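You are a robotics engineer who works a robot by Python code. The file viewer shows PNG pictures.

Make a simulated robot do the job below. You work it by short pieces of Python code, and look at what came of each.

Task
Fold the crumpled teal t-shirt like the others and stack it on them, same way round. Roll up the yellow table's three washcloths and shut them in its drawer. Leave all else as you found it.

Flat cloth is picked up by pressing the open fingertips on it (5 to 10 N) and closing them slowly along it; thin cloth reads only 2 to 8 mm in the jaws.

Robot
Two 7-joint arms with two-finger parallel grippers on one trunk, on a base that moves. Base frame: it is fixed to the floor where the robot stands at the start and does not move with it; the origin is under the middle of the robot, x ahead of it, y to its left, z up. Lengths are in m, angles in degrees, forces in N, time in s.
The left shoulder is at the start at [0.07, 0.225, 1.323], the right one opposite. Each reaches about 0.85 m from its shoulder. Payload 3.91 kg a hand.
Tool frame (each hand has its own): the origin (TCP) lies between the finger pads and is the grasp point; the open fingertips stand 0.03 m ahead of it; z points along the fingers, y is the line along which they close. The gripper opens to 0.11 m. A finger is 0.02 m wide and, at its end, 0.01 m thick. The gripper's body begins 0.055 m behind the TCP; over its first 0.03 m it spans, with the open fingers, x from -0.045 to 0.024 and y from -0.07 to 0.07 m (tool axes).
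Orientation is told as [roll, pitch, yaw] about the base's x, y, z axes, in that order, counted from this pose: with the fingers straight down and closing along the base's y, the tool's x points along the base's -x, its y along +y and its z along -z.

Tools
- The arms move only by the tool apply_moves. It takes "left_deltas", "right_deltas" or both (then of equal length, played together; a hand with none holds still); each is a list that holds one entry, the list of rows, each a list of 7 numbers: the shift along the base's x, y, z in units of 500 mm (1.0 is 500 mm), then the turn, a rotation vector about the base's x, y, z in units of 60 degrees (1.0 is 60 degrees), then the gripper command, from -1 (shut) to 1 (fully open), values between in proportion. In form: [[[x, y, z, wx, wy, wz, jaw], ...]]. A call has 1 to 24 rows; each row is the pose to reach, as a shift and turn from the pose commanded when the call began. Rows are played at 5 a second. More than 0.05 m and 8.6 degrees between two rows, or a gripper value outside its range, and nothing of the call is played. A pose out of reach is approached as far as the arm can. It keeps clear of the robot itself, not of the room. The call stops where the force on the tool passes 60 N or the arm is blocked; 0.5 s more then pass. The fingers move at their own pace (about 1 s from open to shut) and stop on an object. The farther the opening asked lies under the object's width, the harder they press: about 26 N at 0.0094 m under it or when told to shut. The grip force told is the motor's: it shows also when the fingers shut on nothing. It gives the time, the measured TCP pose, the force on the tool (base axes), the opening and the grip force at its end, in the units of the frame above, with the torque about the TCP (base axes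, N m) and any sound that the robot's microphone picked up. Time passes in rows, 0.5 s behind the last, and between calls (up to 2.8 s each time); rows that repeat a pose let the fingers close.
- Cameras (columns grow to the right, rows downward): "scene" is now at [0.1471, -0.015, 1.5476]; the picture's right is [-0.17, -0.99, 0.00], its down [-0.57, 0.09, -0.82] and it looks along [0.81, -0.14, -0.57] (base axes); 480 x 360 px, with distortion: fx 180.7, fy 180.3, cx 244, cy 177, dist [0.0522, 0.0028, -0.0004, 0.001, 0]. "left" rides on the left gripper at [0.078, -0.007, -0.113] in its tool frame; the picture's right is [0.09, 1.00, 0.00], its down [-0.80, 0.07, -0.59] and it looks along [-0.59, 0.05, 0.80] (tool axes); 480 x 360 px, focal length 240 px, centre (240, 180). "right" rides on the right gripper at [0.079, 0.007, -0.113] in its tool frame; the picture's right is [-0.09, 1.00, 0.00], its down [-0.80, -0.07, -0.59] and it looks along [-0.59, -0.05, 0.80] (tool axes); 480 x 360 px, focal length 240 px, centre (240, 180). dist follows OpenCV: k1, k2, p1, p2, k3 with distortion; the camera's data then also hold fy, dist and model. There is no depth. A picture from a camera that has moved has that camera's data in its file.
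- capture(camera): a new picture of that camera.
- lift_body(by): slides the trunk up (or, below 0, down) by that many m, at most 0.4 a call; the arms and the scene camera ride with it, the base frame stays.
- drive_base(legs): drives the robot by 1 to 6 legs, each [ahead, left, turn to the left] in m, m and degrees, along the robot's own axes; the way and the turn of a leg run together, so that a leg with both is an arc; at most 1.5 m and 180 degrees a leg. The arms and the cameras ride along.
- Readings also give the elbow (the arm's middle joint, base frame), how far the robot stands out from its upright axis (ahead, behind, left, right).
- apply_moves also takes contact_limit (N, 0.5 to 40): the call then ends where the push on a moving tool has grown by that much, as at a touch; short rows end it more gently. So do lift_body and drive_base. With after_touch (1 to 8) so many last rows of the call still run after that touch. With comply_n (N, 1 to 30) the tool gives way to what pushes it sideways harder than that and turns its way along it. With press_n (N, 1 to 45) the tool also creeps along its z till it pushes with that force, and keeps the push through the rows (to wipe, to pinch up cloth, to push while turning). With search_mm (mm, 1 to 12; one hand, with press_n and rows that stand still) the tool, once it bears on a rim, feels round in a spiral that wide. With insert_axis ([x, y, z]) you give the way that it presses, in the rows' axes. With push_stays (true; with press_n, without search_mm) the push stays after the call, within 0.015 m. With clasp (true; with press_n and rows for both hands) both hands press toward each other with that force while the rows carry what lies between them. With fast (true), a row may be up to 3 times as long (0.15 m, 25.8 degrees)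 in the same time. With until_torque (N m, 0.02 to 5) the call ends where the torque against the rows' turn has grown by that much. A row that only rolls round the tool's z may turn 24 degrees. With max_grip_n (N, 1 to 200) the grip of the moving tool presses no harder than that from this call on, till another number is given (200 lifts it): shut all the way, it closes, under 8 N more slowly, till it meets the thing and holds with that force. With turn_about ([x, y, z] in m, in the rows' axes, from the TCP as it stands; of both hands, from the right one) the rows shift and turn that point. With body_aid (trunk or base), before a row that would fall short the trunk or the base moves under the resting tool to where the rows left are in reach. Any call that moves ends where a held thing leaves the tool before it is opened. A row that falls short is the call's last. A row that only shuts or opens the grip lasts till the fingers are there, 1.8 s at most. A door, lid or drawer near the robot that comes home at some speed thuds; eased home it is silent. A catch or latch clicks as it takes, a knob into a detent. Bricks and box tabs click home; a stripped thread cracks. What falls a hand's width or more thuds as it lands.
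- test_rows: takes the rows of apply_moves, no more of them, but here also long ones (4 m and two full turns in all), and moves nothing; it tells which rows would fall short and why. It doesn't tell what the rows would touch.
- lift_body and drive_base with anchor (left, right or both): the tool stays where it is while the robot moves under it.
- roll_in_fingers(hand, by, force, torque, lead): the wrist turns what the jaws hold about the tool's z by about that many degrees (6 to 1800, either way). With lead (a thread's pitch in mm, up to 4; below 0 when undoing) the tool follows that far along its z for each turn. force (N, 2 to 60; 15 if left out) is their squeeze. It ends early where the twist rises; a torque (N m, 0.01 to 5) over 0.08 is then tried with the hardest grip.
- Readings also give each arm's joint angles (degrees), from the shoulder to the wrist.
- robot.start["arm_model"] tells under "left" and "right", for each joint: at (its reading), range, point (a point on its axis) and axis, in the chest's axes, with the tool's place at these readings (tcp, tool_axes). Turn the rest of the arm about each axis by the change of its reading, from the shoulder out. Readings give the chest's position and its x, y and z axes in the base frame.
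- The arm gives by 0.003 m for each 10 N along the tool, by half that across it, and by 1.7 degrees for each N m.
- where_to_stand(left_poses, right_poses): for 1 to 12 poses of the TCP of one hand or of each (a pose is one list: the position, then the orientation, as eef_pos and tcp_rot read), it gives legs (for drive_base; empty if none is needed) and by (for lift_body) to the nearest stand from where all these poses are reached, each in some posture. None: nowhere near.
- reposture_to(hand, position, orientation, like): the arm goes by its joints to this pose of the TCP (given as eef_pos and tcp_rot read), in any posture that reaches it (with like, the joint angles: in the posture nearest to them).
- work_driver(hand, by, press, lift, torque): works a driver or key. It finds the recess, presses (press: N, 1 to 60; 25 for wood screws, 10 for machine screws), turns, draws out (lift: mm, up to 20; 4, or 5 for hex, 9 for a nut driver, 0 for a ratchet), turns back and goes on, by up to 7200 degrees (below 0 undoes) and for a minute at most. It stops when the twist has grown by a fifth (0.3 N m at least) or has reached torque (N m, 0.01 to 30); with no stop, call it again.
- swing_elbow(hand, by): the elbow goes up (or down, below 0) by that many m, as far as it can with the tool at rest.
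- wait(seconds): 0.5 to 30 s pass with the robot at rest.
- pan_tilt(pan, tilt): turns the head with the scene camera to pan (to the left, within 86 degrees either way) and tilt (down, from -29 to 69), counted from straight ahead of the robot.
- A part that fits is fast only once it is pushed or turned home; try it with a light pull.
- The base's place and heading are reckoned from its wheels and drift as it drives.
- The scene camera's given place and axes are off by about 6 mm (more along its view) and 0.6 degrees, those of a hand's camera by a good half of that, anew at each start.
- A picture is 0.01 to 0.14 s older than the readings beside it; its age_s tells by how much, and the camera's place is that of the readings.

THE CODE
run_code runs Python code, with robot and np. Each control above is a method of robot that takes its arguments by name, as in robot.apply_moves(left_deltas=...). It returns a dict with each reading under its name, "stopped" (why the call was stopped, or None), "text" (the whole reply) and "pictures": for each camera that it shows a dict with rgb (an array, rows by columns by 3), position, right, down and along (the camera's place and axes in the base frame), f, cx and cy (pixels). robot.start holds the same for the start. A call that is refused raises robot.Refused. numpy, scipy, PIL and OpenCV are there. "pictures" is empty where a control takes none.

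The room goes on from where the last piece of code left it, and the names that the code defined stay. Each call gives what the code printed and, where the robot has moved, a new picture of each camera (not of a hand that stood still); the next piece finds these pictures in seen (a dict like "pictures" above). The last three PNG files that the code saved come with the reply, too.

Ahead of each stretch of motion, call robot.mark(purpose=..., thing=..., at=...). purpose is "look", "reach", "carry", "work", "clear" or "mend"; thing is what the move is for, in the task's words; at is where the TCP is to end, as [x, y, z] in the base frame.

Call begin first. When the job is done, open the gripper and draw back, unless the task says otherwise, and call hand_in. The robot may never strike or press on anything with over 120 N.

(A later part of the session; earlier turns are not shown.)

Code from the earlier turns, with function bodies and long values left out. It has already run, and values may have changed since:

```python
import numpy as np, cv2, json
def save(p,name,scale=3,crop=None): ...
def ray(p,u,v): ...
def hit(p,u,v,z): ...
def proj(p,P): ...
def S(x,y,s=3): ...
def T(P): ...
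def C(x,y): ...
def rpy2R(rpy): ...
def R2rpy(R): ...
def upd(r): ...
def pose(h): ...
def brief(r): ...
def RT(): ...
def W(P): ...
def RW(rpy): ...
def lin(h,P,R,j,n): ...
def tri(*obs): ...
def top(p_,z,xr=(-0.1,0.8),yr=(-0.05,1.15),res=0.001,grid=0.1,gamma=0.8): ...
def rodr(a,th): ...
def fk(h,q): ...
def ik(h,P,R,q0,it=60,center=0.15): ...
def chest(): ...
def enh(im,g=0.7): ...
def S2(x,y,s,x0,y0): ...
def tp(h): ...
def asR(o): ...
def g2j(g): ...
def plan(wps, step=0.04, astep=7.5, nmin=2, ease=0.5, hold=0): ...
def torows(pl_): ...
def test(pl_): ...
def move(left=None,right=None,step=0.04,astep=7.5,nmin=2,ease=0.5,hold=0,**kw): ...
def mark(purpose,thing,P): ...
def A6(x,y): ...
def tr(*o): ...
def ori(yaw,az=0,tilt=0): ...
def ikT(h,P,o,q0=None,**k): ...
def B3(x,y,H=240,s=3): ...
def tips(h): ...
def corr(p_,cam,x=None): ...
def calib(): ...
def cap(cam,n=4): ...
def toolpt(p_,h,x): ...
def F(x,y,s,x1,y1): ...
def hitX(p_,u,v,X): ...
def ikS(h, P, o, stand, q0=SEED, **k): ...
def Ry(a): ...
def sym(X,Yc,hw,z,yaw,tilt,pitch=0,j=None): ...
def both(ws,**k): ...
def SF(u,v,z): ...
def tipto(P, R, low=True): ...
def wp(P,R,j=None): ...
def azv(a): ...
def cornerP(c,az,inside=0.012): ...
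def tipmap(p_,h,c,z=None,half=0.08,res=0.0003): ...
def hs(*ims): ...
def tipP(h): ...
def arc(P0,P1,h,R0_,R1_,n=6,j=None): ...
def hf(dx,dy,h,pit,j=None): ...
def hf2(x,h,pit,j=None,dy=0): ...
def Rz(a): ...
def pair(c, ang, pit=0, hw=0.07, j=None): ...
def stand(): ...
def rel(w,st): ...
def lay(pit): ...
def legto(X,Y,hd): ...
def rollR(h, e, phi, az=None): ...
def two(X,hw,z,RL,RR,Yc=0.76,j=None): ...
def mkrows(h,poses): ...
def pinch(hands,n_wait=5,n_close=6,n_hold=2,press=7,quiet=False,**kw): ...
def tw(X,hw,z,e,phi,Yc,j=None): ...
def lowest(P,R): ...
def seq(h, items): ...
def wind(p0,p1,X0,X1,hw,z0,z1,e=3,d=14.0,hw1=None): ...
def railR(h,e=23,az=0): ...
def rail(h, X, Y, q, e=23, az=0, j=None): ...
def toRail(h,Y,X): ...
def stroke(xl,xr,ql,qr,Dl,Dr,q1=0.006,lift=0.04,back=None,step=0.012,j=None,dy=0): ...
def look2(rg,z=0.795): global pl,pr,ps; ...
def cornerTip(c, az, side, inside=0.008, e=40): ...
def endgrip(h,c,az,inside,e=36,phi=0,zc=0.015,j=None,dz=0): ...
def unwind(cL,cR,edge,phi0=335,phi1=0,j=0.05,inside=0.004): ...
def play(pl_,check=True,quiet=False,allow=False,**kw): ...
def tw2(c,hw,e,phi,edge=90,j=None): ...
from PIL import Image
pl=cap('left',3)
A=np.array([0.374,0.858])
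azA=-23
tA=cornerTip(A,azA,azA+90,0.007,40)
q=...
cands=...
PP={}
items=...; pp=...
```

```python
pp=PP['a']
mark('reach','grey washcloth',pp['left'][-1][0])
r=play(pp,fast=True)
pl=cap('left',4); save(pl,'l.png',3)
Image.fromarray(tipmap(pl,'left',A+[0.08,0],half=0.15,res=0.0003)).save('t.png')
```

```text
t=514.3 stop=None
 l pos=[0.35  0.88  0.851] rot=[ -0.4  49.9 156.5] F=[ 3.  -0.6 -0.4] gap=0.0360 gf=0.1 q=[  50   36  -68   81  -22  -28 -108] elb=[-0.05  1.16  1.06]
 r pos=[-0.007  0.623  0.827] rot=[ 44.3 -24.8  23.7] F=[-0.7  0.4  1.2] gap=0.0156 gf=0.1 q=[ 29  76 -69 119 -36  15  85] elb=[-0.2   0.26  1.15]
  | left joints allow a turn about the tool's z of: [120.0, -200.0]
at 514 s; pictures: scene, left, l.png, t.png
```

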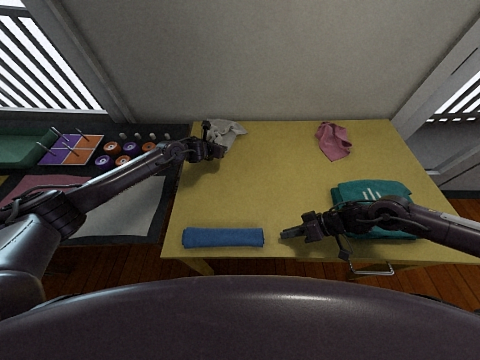

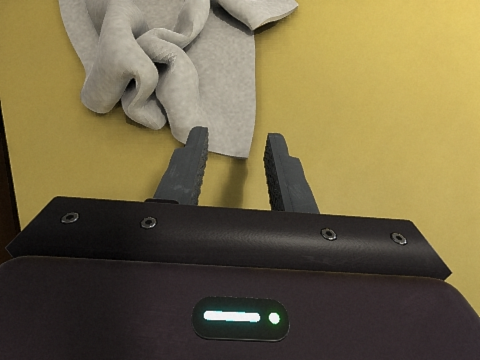

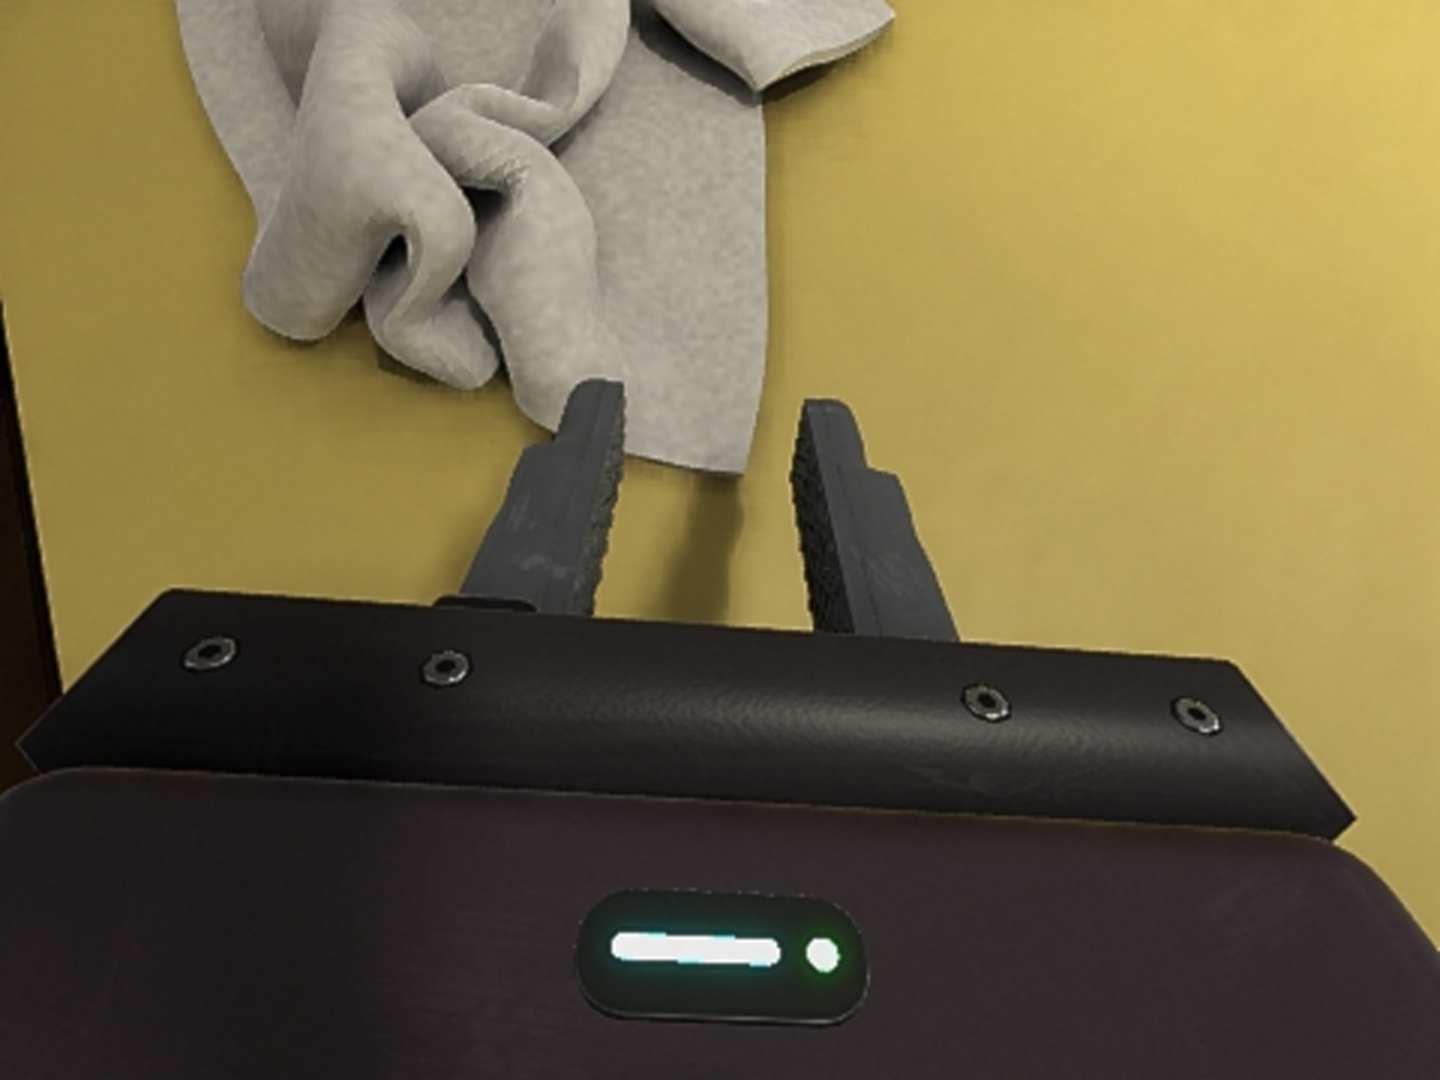

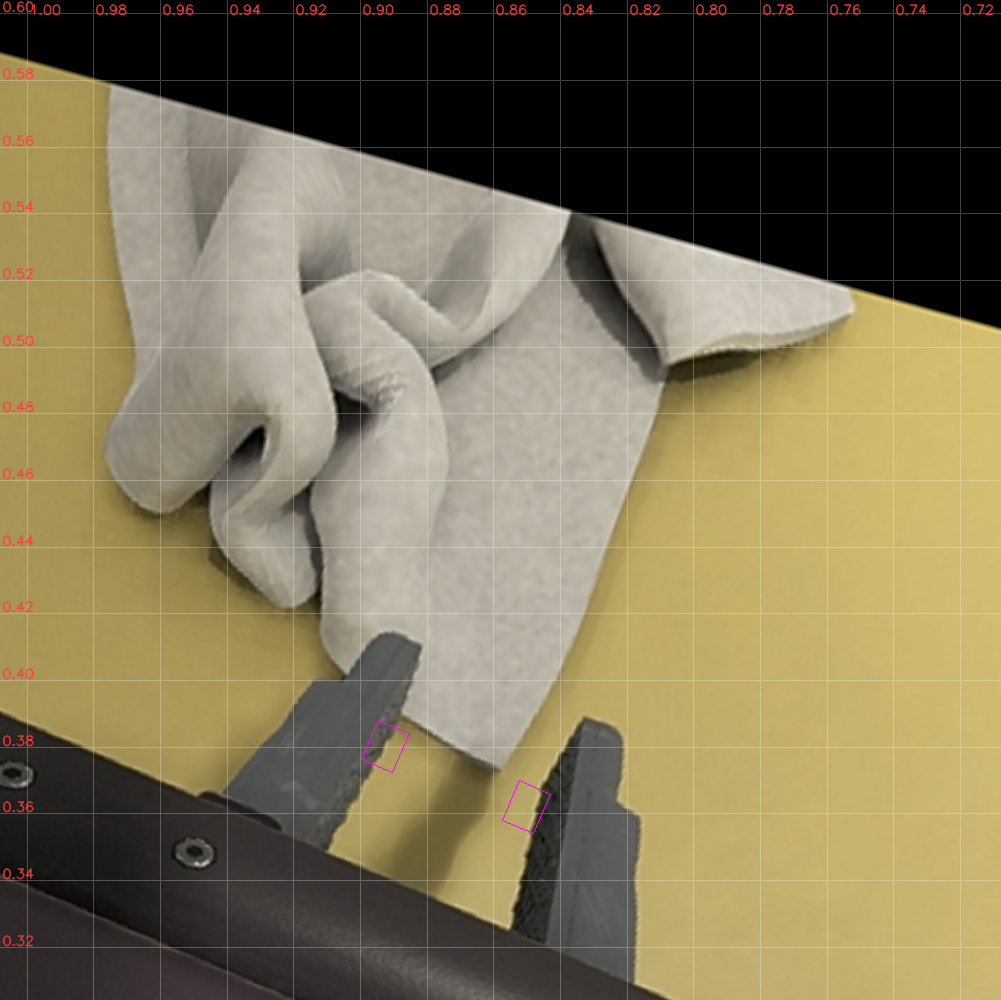

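```python
A=np.array([0.3732,0.858]);azA=-26
tA=cornerTip(A,azA,azA+90,0.008,40)
w=seq('left',[(tA+[0,0,0.013],40,0,azA,None)])
mark('reach','grey washcloth',w[0][0])
r=move(left=w,step=0.015,quiet=True)
r=pinch(['left'],n_wait=5,n_close=6,n_hold=2,press=6,insert_axis=[0,0,-1],max_grip_n=20)
pl=cap('left',3); save(pl,'l.png',4,crop=(120,40,360,230))
```

```text
t=523.7 stop=None
 l pos=[0.371 0.872 0.81 ] rot=[  0.2  50.5 154.6] F=[4.  0.2 5.9] gap=0.0037 gf=26.4 q=[  50   30  -71   68  -18  -20 -113] elb=[-0.04  1.13  1.05]
 r pos=[-0.007  0.623  0.827] rot=[ 44.3 -24.8  23.7] F=[-1.1 -0.6  2.1] gap=0.0156 gf=0.0 q=[ 29  76 -69 119 -36  15  85] elb=[-0.2   0.26  1.15]
  | left joints allow a turn about the tool's z of: [120.0, -200.0]
at 524 s; pictures: scene, left, l.png
```

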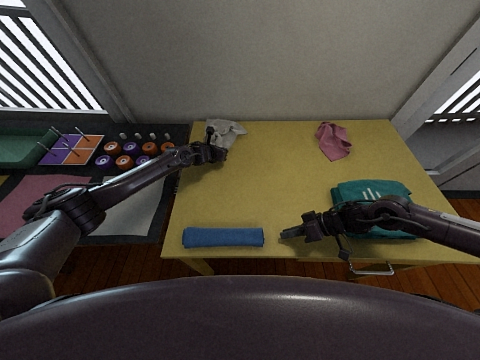

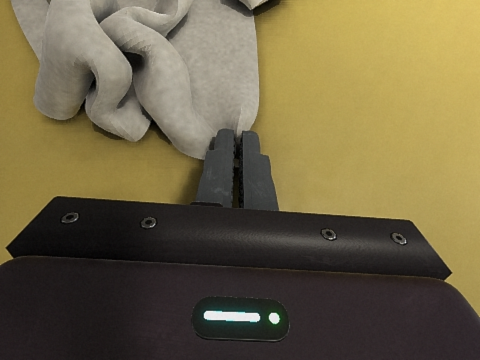

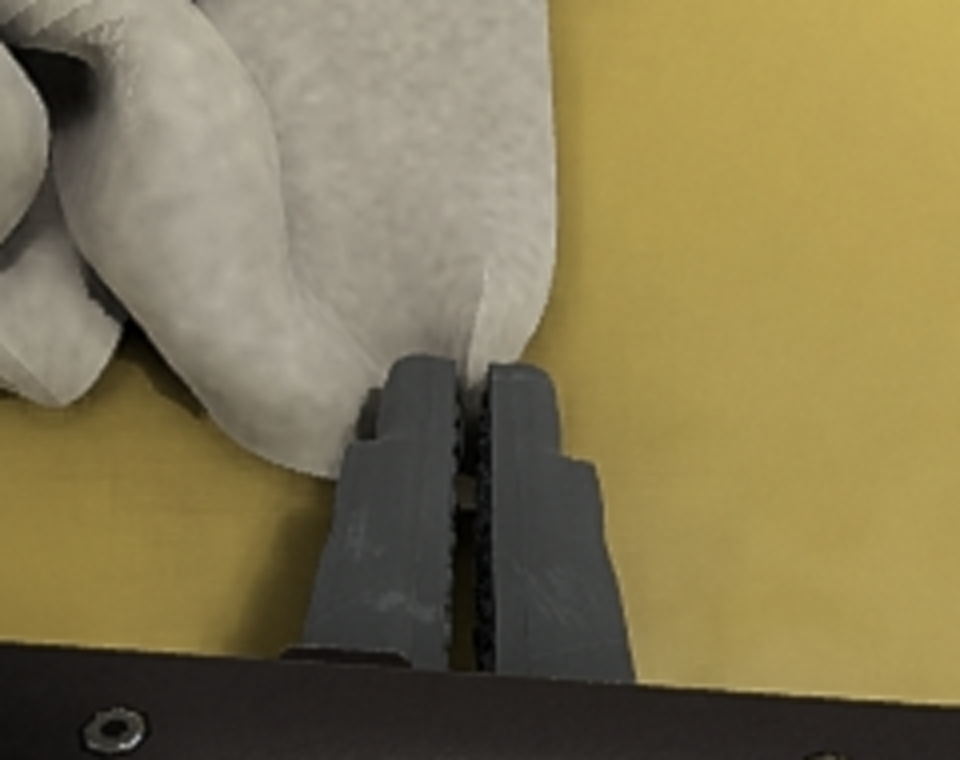

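```python
items=[([0.385,0.85,0.86],38,0,-28,None),([0.38,0.80,1.02],30,0,-40,None),([0.35,0.70,1.18],22,0,-52,None)]
pp=plan({'left':seq('left',items)},step=0.04)
print(len(pp['left']),test(pp))
mark('work','shake out the grey washcloth',pp['left'][-1][0])
r=play(pp)
ps=cap('scene',5); save(ps,'s.png',5,crop=(170,20,370,220))
pl=cap('left',3); save(pl,'l.png',2)
```

```text
11 every row is in reach
t=526.5 stop=None
 l pos=[0.333 0.722 1.197] rot=[  0.5  67.4 128.2] F=[ 4.3 -0.4 -0.6] gap=0.0034 gf=26.1 q=[ 77  27 -56  87 -48 -12 -99] elb=[0.02 1.12 1.17]
 r pos=[-0.007  0.623  0.827] rot=[ 44.3 -24.8  23.7] F=[-0.9 -0.9  0.6] gap=0.0156 gf=0.0 q=[ 29  76 -69 119 -36  15  85] elb=[-0.2   0.26  1.15]
  | left joints allow a turn about the tool's z of: [120.0, -280.0]
at 528 s; pictures: scene, left, s.png, l.png
```

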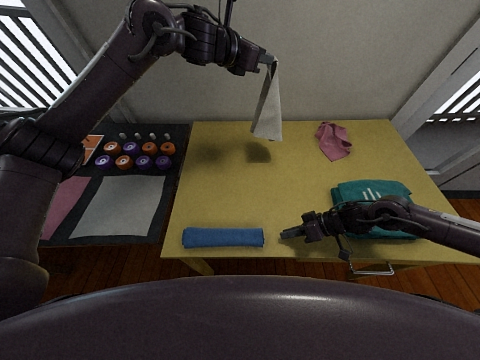

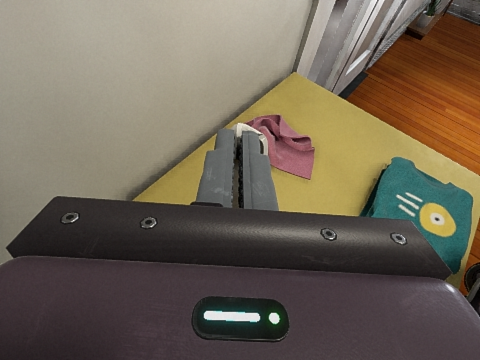

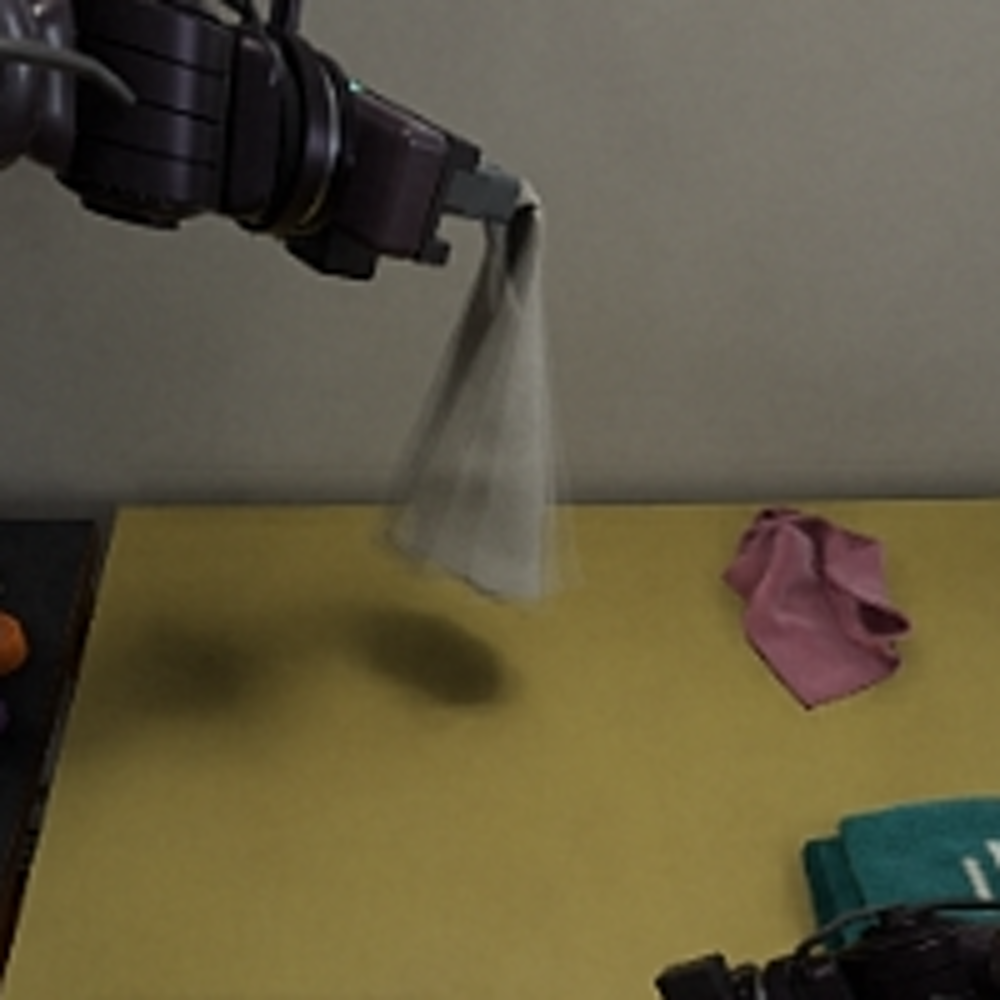

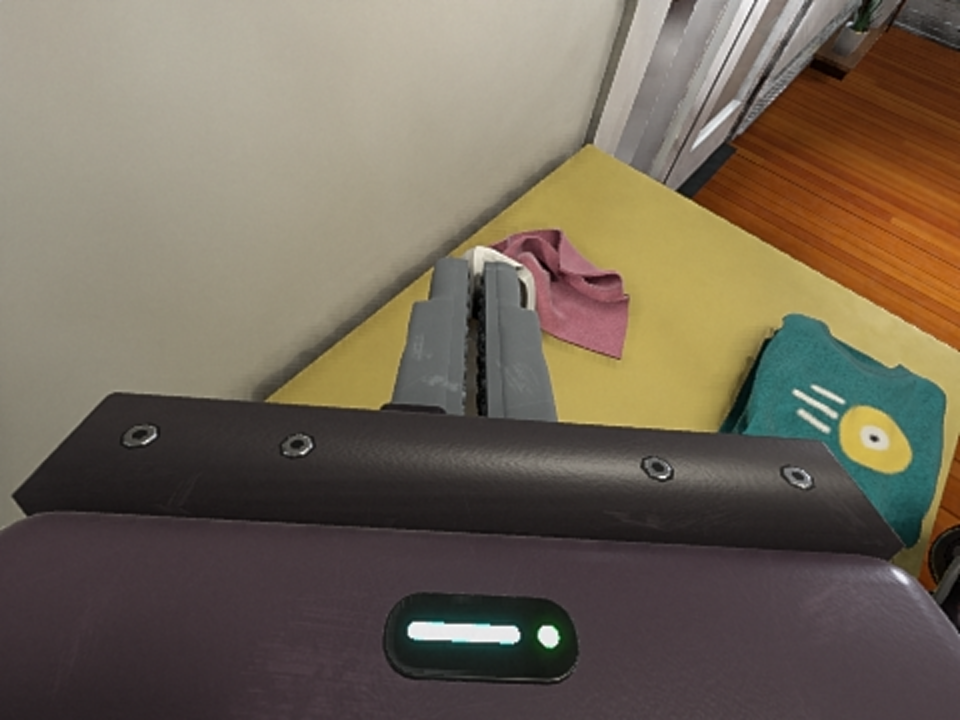

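```python
ims=[cap('scene',1)['rgb'][40:170,220:320] for _ in range(4)]
Image.fromarray(np.concatenate(ims,1)).resize((1600,520),Image.BICUBIC).save('a.png')
ps=cap('scene',4); save(enh(ps) if False else ps,'s.png',8,crop=(215,45,325,175))
pr=cap('right',2); save(pr,'r.png',2)
```

```text
at 533 s; pictures: a.png, s.png, r.png
```

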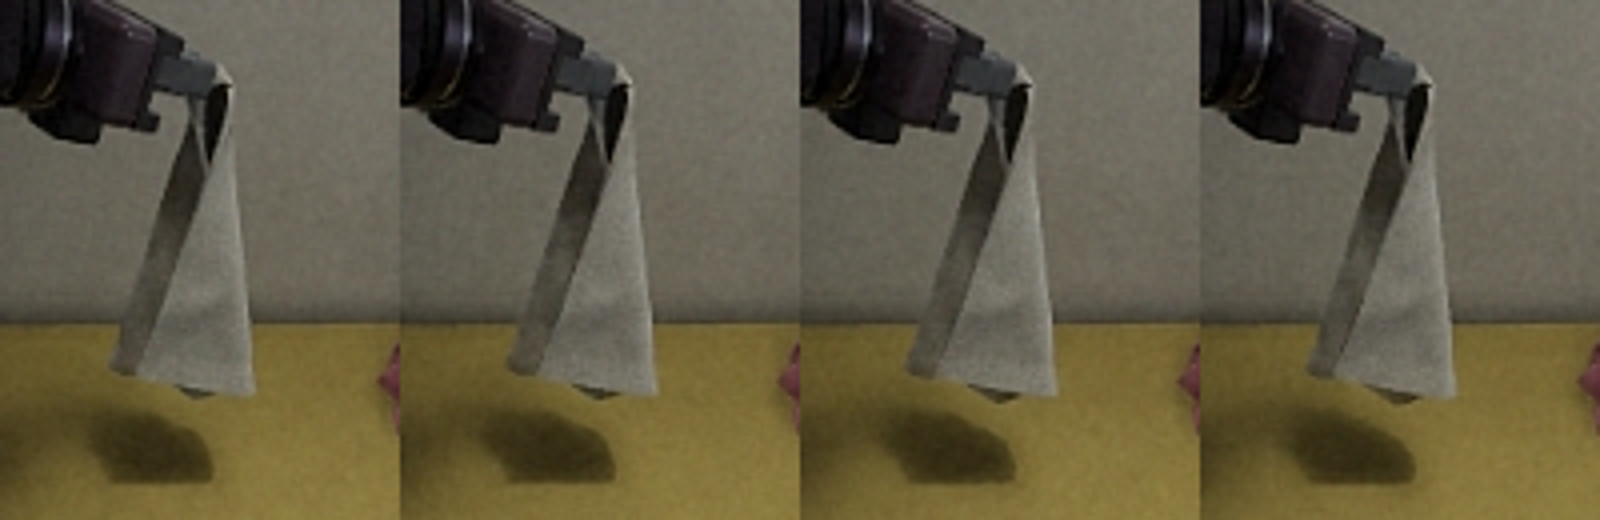

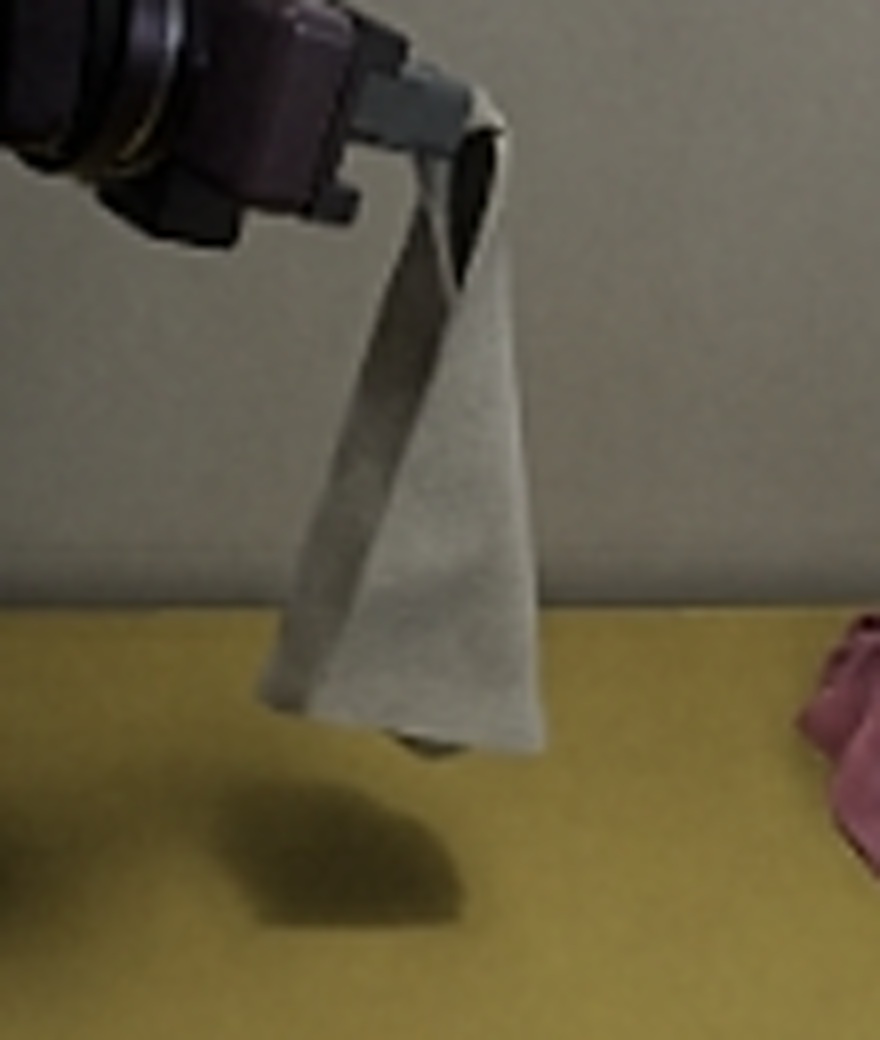

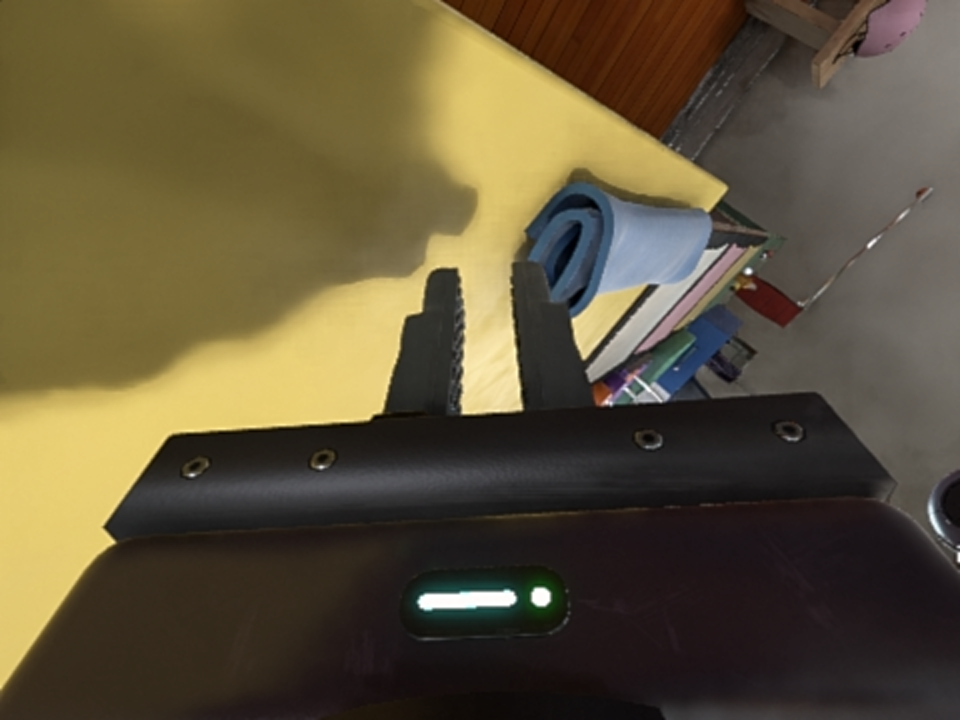

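```python
def onsph(p,uv,C,rad):
    o,d=ray(p,*uv);C=W(C);b=(C-o)@d;c=np.linalg.norm(C-o)**2-rad**2;disc=b*b-c
    if disc<0: return [T(o+b*d)]
    return [np.round(T(o+(b+s*np.sqrt(disc))*d),3) for s in(-1,1)]
At=tipP('left');print(At)
for n,uv,rad in(('B',(253.75,134.4),0.25),('B',(253.75,134.4),0.26),('Rf',(283.1,138.5),0.275),('Lf',(247.3,131.9),0.27),('C',(269.4,139.4),0.355)):
    print(n,rad,onsph(ps,uv,At,rad))
```

```text
[0.35  0.7   1.185]
B 0.25 [array([0.11 , 0.75 , 1.138]), array([0.332, 0.732, 0.938])]
B 0.26 [array([0.098, 0.75 , 1.149]), array([0.343, 0.731, 0.927])]
Rf 0.275 [array([0.077, 0.692, 1.156]), array([0.323, 0.619, 0.924])]
Lf 0.27 [array([0.089, 0.765, 1.164]), array([0.365, 0.756, 0.921])]
C 0.355 [array([-0.   ,  0.735,  1.228]), array([0.409, 0.654, 0.838])]
at 533 s; pictures: none, as the robot has not moved
```

```python
A1=np.array([0.33,0.745,1.20]);azL=10
Bp=A1+Rz(azL+52)@np.array([-0.02,0.032,-0.25]);print(Bp)
azR=-12
pre=Bp-azv(azR)*0.09+[0,0,0.015]
L=seq('left',[([0.345,0.71,1.19],22,0,-40,None),([0.34,0.72,1.195],22,0,-25,None),([0.335,0.735,1.2],22,0,-6,None),(A1,22,0,azL,None)])
Rr=seq('right',[([0.035,0.65,0.85],40,215,85,None),([0.10,0.67,0.91],38,140,60,g2j(0.03)),([0.16,0.70,0.95],26,60,22,None),(pre,12,0,azR,None)])
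pp=plan({'left':L,'right':Rr},astep=14,step=0.05)
print(len(pp['left']),test(pp), round(min(lowest(x[0],x[1]) for x in pp['right']),3))
for h in pp:
    q=None
    for x in pp[h]:
        q,e,m=ikT(h,x[0],x[1],q)
    print(h,q.round(),e,m)
```

```text
[0.292 0.742 0.95 ]
17 every row is in reach 0.053
left [ 130.   -3. -112.   84.  -77.  -26.    6.] 2.3221504845004334e-16 7.080948505207502
right [  20.    1.  -73.  102.   83.  -34. -171.] 0.1267801496213768 1.0
at 534 s; pictures: scene
```

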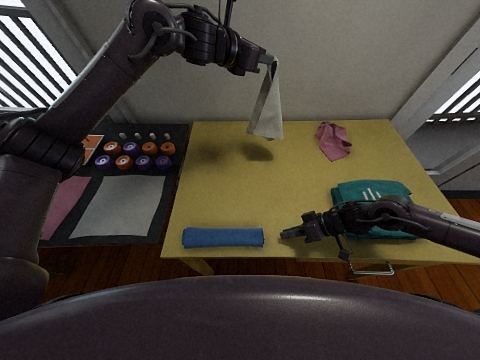

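```python
pre=Bp-azv(azR)*0.085+[0,0,0.012]
Rr=seq('right',[([0.035,0.65,0.85],40,230,82,None),([0.10,0.68,0.905],32,215,55,g2j(0.03)),([0.16,0.72,0.945],18,195,20,None),(pre,5,180,azR,None)])
pp=plan({'left':L,'right':Rr},astep=7.5,step=0.04)
print(len(pp['left']),test(pp), round(min(lowest(x[0],x[1]) for x in pp['right']),3))
for h in pp:
    q=None
    for x in pp[h]:
        q,e,m=ikT(h,x[0],x[1],q)
    print(h,q.round(),e,m)
pg=plan({'left':L+[L[-1]],'right':Rr+seq('right',[(Bp+azv(azR)*0.02,5,180,azR,None)])})
print(test(pg))
```

```text
16 every row is in reach 0.045
left [ 130.   -3. -112.   84.  -77.  -26.    6.] 2.7957259656198695e-16 7.081519237068122
right [ -4.  -9. -52. 102.  65.  -5. -19.] 2.0374326417326286e-16 13.834903296526145
every row is in reach
at 534 s; pictures: scene
```

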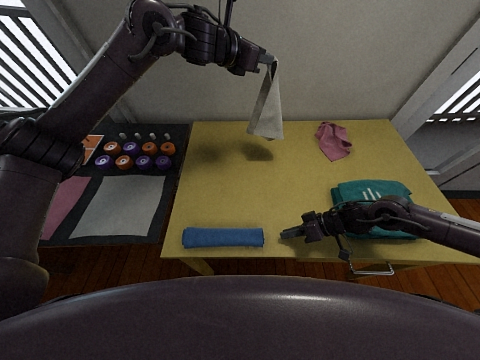

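```python
mark('reach','second corner of the grey washcloth',pp['right'][-1][0])
r=play(pp)
r=upd(robot.wait(seconds=1.5))
ps=cap('scene',3); save(ps,'s.png',5,crop=(150,20,350,220))
pr=cap('right',2); save(pr,'r.png',2.5)
```

```text
t=538.0 stop=None
 l pos=[0.302 0.741 1.22 ] rot=[  -0.2   68.2 -170.2] F=[ 5.  -0.8 -0.7] gap=0.0034 gf=25.4 q=[  66   -5  -38   87  -71 -103  -67] elb=[0.03 0.96 1.12]
 r pos=[0.18  0.766 0.974] rot=[ -2.6 -84.9  -9.2] F=[-0.8 -0.6 -0.9] gap=0.0299 gf=0.1 q=[ 13   1 -68  99  83 -19 -12] elb=[-0.18  0.56  0.93]
  | left joints allow a turn about the tool's z of: [110.0, -60.0]
  | right joints allow a turn about the tool's z of: [130.0, -160.0]
at 540 s; pictures: scene, right, left, s.png, r.png
```

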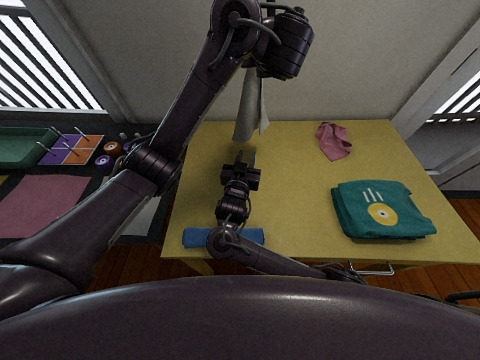

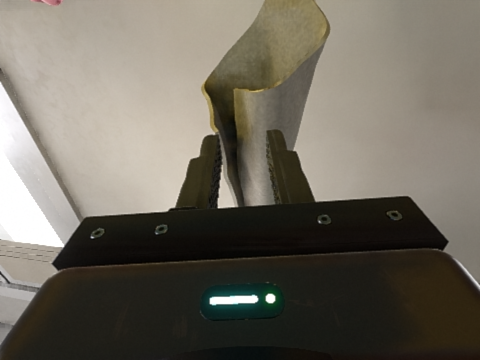

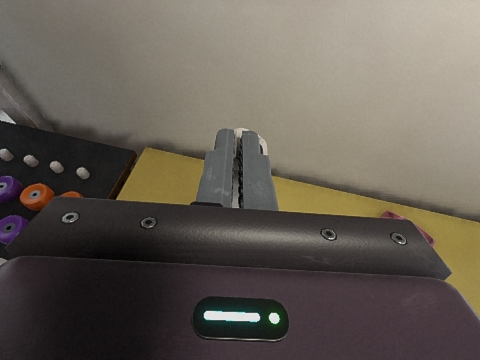

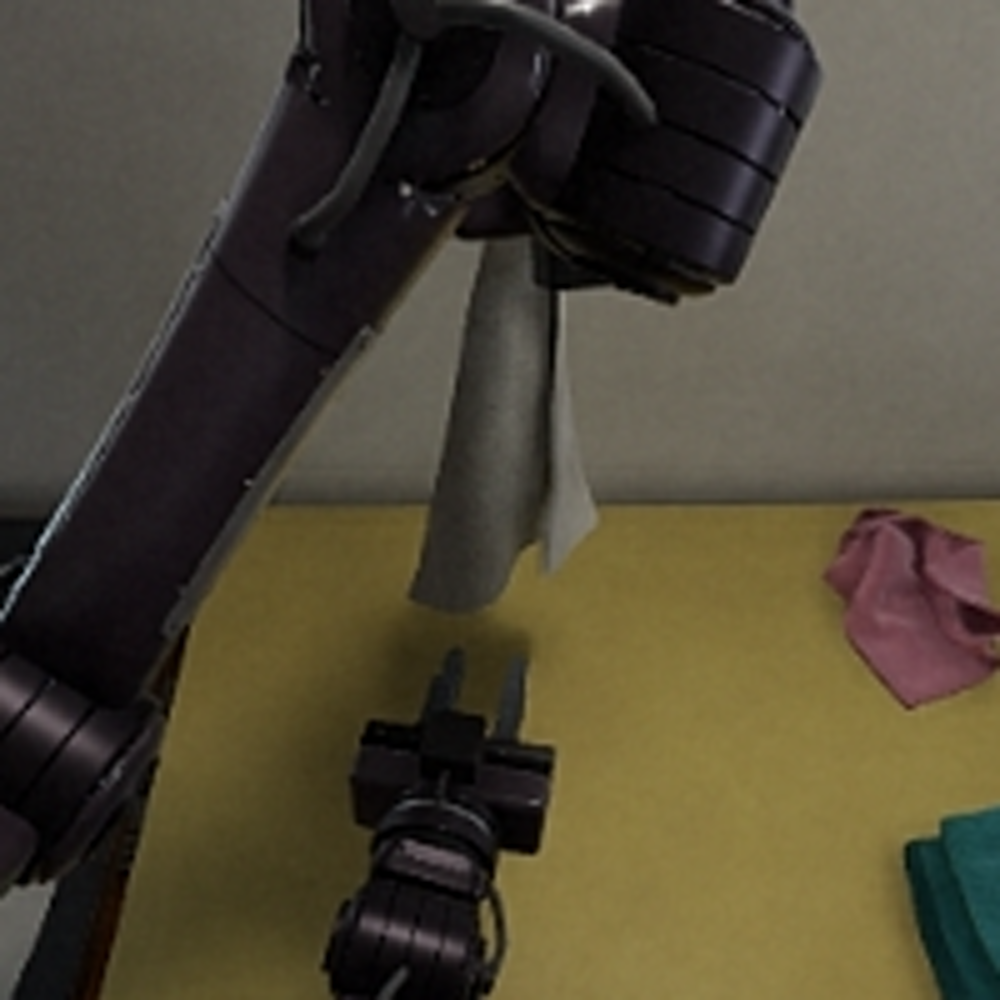

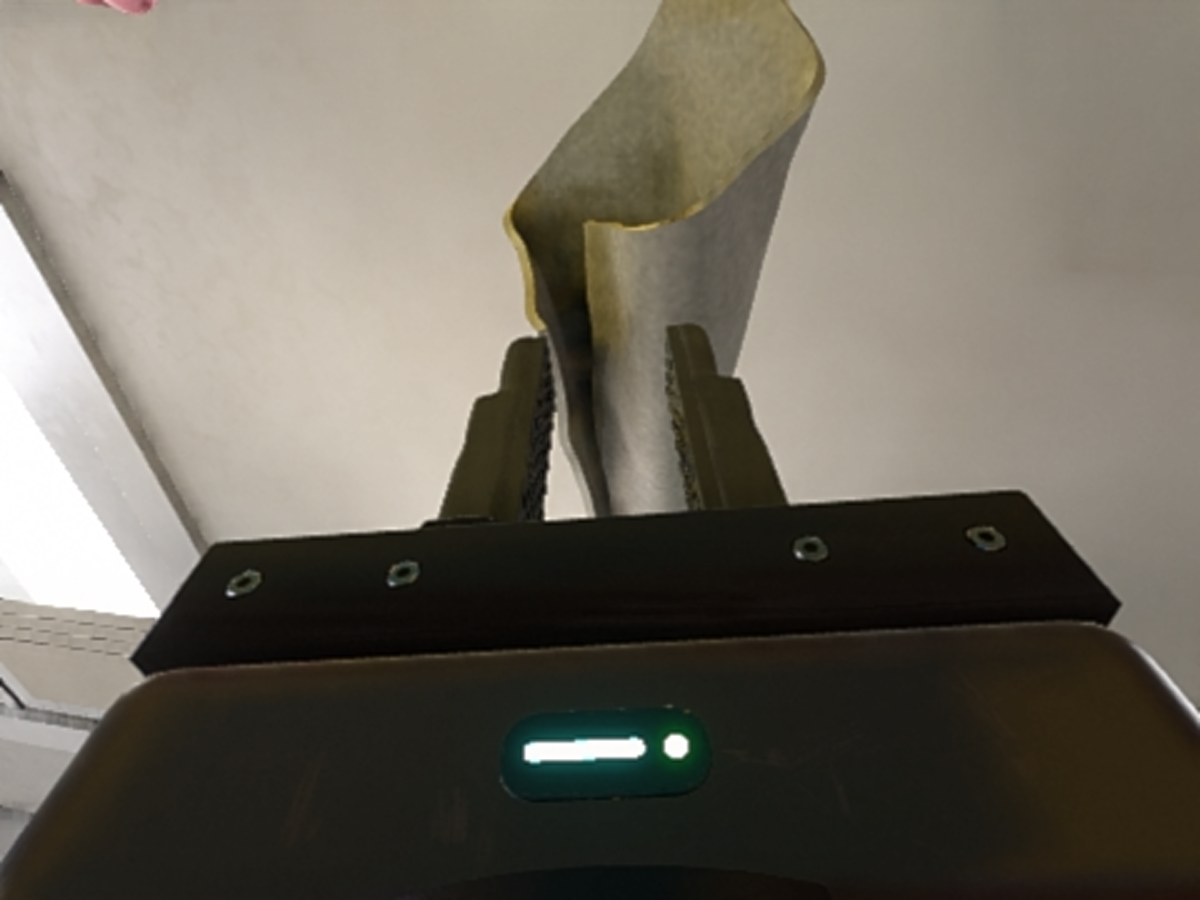

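```python
ps=cap('scene',2); pr=cap('right',2)
save(ps,'s.png',12,crop=(220,95,290,160)); save(pr,'r.png',6,crop=(170,40,330,210))
Bm=tr((ps,(259.6,134.8)),(pr,(216.4,132)))
Fm=tr((ps,(269.6,123.5)),(pr,(202,86)))
print(tipP('right'),tipP('left'))
```

```text
[0.275 0.718 0.987] [0.0009, 0.0009]
[0.367 0.674 0.96 ] [0.0016, 0.0016]
[0.21  0.761 0.971] [0.329 0.745 1.209]
at 540 s; pictures: s.png, r.png
```

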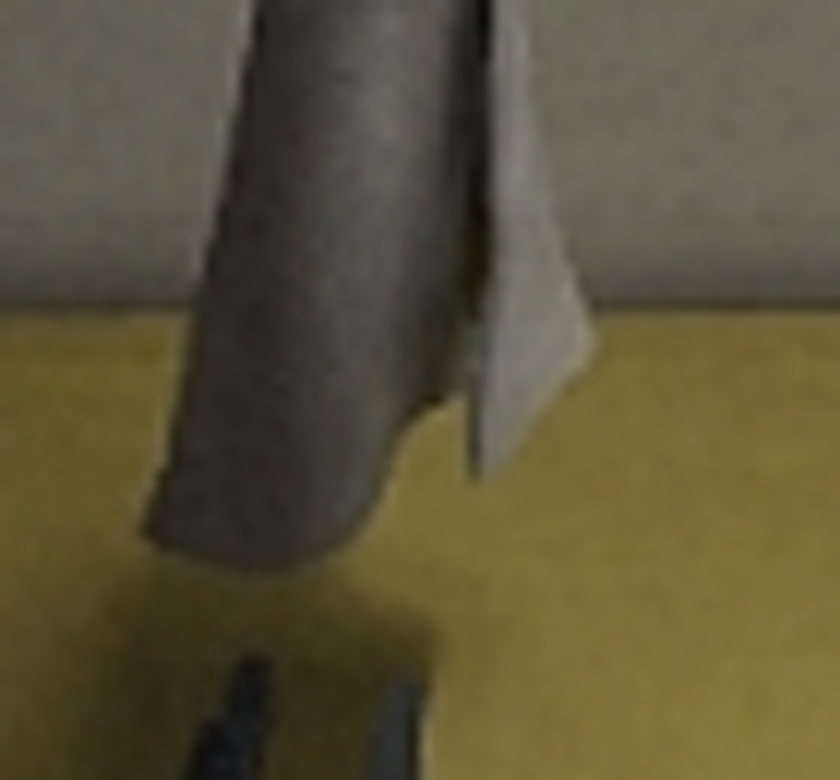

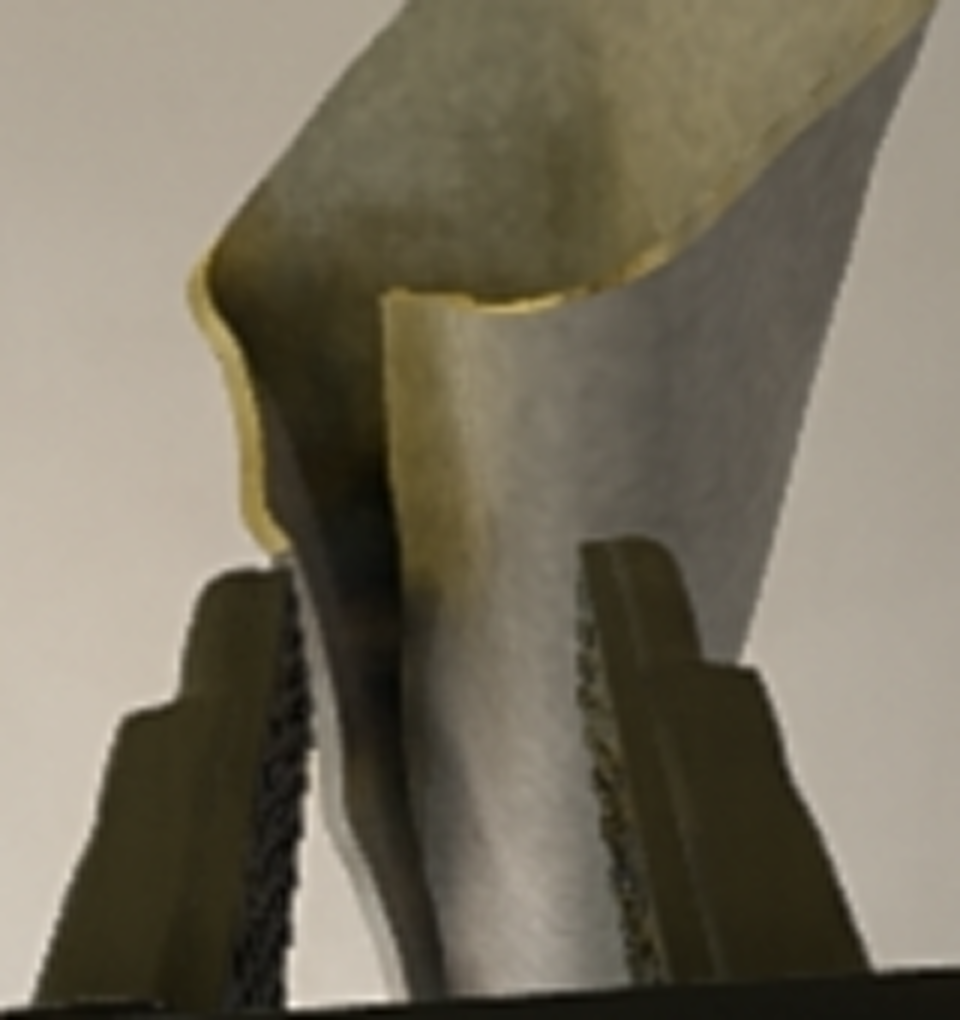

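```python
g=Bm+azv(-22)*0.02+[0,-0.002,0.008]
w=seq('right',[(g-azv(-20)*0.04+[0,0,-0.004],6,180,-13,g2j(0.026)),(g,6,180,-15,None)])
pp=plan({'right':w},step=0.018)
print(test(pp))
mark('reach','second corner of the grey washcloth',w[-1][0])
r=play(pp,quiet=True)
pr=cap('right',1); save(pr,'r0.png',3,crop=(120,20,360,230))
ps=cap('scene',2);save(ps,'s.png',10,crop=(220,95,300,170))
```

```text
every row is in reach
at 542 s; pictures: scene, right, r0.png, s.png
```

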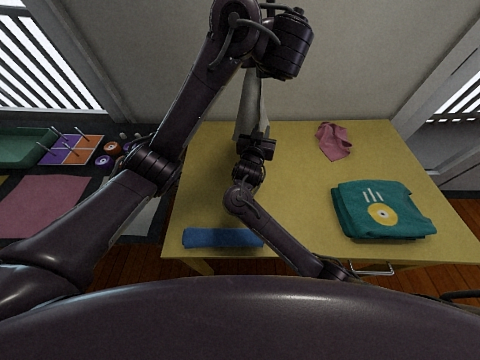

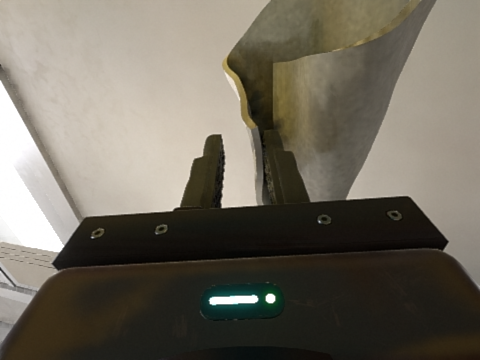

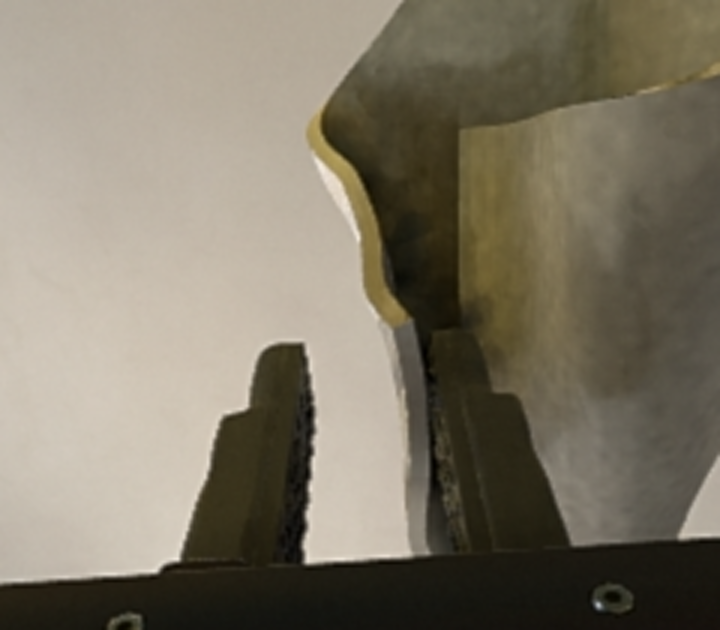

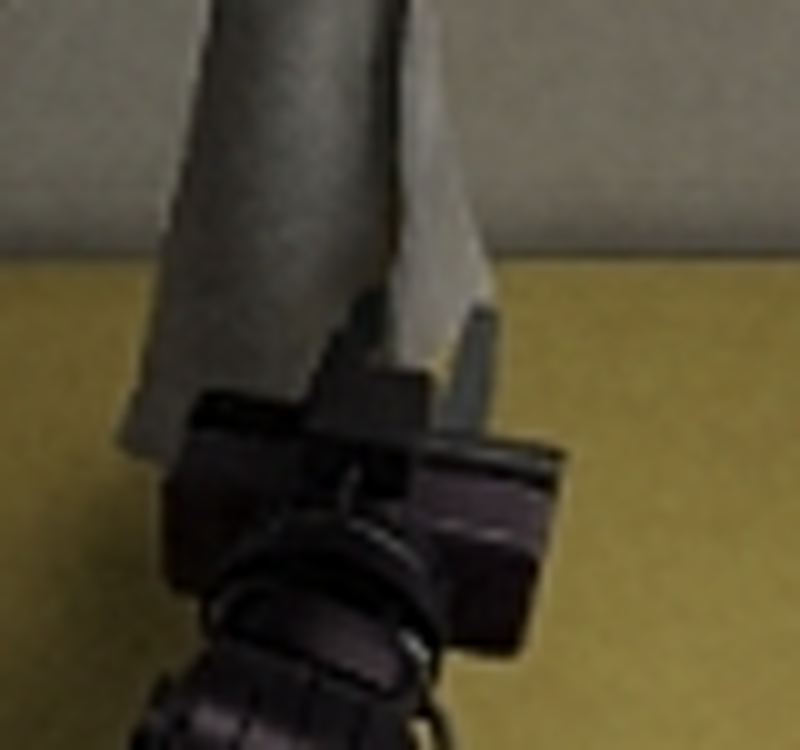

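```python
pr2=cap('right',2)
print(proj(pr2,W(Bm)[None]))
P,R=tp('right')
o,d=ray(pr2,254,127.3)
for s in (0.13,0.14,0.15,0.16,0.17,0.18):
    Q=T(o+s*d/np.linalg.norm(d));print(s,np.round(Q,3),np.round(R.T@(Q-P),3),np.round(proj(ps,W(Q)[None]),1))
print(np.round(R.T@(Bm-P),3))
save(pr2,'r0.png',6,crop=(180,60,320,215))
```

```text
[[247.909 126.535]]
0.13 [0.269 0.723 0.985] [0.023 0.007 0.004] [[257.9 136.6]]
0.14 [0.278 0.721 0.988] [0.019 0.008 0.013] [[258.5 134. ]]
0.15 [0.287 0.719 0.991] [0.015 0.008 0.023] [[259.1 131.5]]
0.16 [0.296 0.717 0.994] [0.011 0.008 0.032] [[259.7 128.9]]
0.17 [0.305 0.714 0.998] [0.007 0.008 0.041] [[260.2 126.4]]
0.18 [0.315 0.712 1.001] [0.003 0.008 0.05 ] [[260.8 123.9]]
[0.021 0.004 0.012]
at 542 s; pictures: r0.png
```

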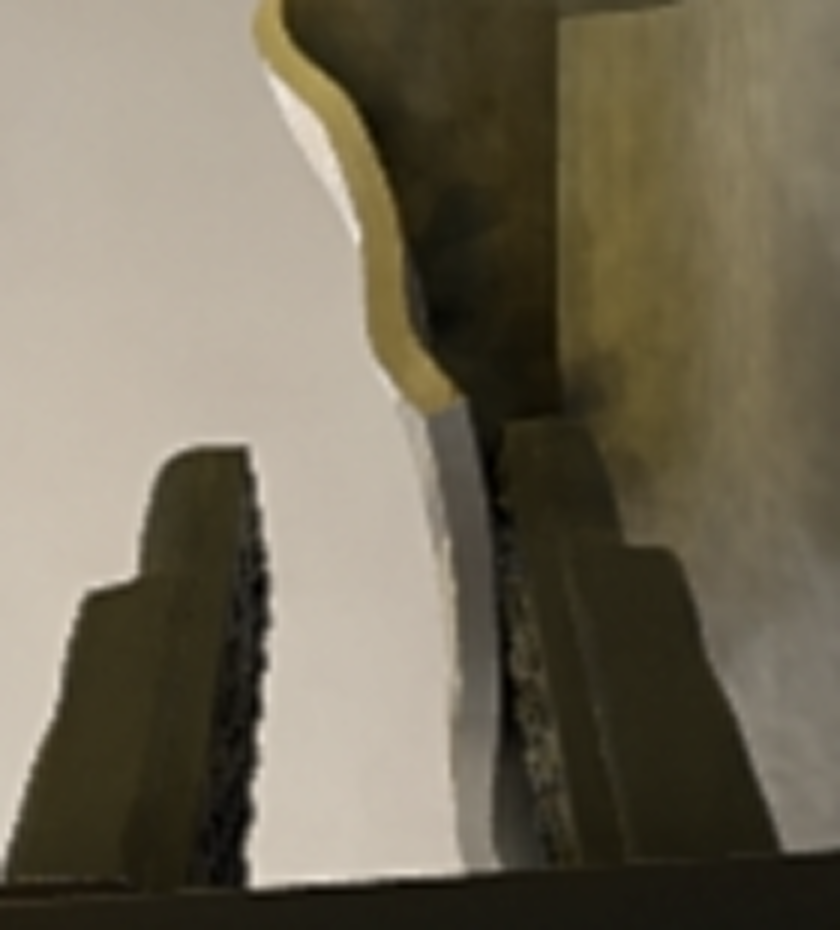

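```python
P,R=tp('right')
P2=P+R@np.array([0.006,0.003,0.003])
pp={'right':[(P+(P2-P)*0.6,R,g2j(0.02)),(P2,R,g2j(0.012)),(P2,R,-1),(P2,R,-1),(P2,R,-1),(P2,R,-1)]}
r=play(pp,max_grip_n=20)
pr=cap('right',2); save(pr,'r0.png',3,crop=(120,20,360,230))
```

```text
t=543.5 stop=None
 l pos=[0.302 0.741 1.22 ] rot=[  -0.2   68.2 -170.2] F=[ 5.3 -1.2 -1.5] gap=0.0034 gf=25.9 q=[  66   -5  -38   87  -71 -103  -67] elb=[0.03 0.96 1.12]
 r pos=[0.269 0.719 1.002] rot=[  1.  -84.1 -15.9] F=[-0.7 -0.2 -0.5] gap=0.0031 gf=20.3 q=[ 14  -4 -48  96  67 -20 -14] elb=[-0.17  0.58  0.94]
  | right joints allow a turn about the tool's z of: [20.0, -170.0]
at 544 s; pictures: scene, right, r0.png
```

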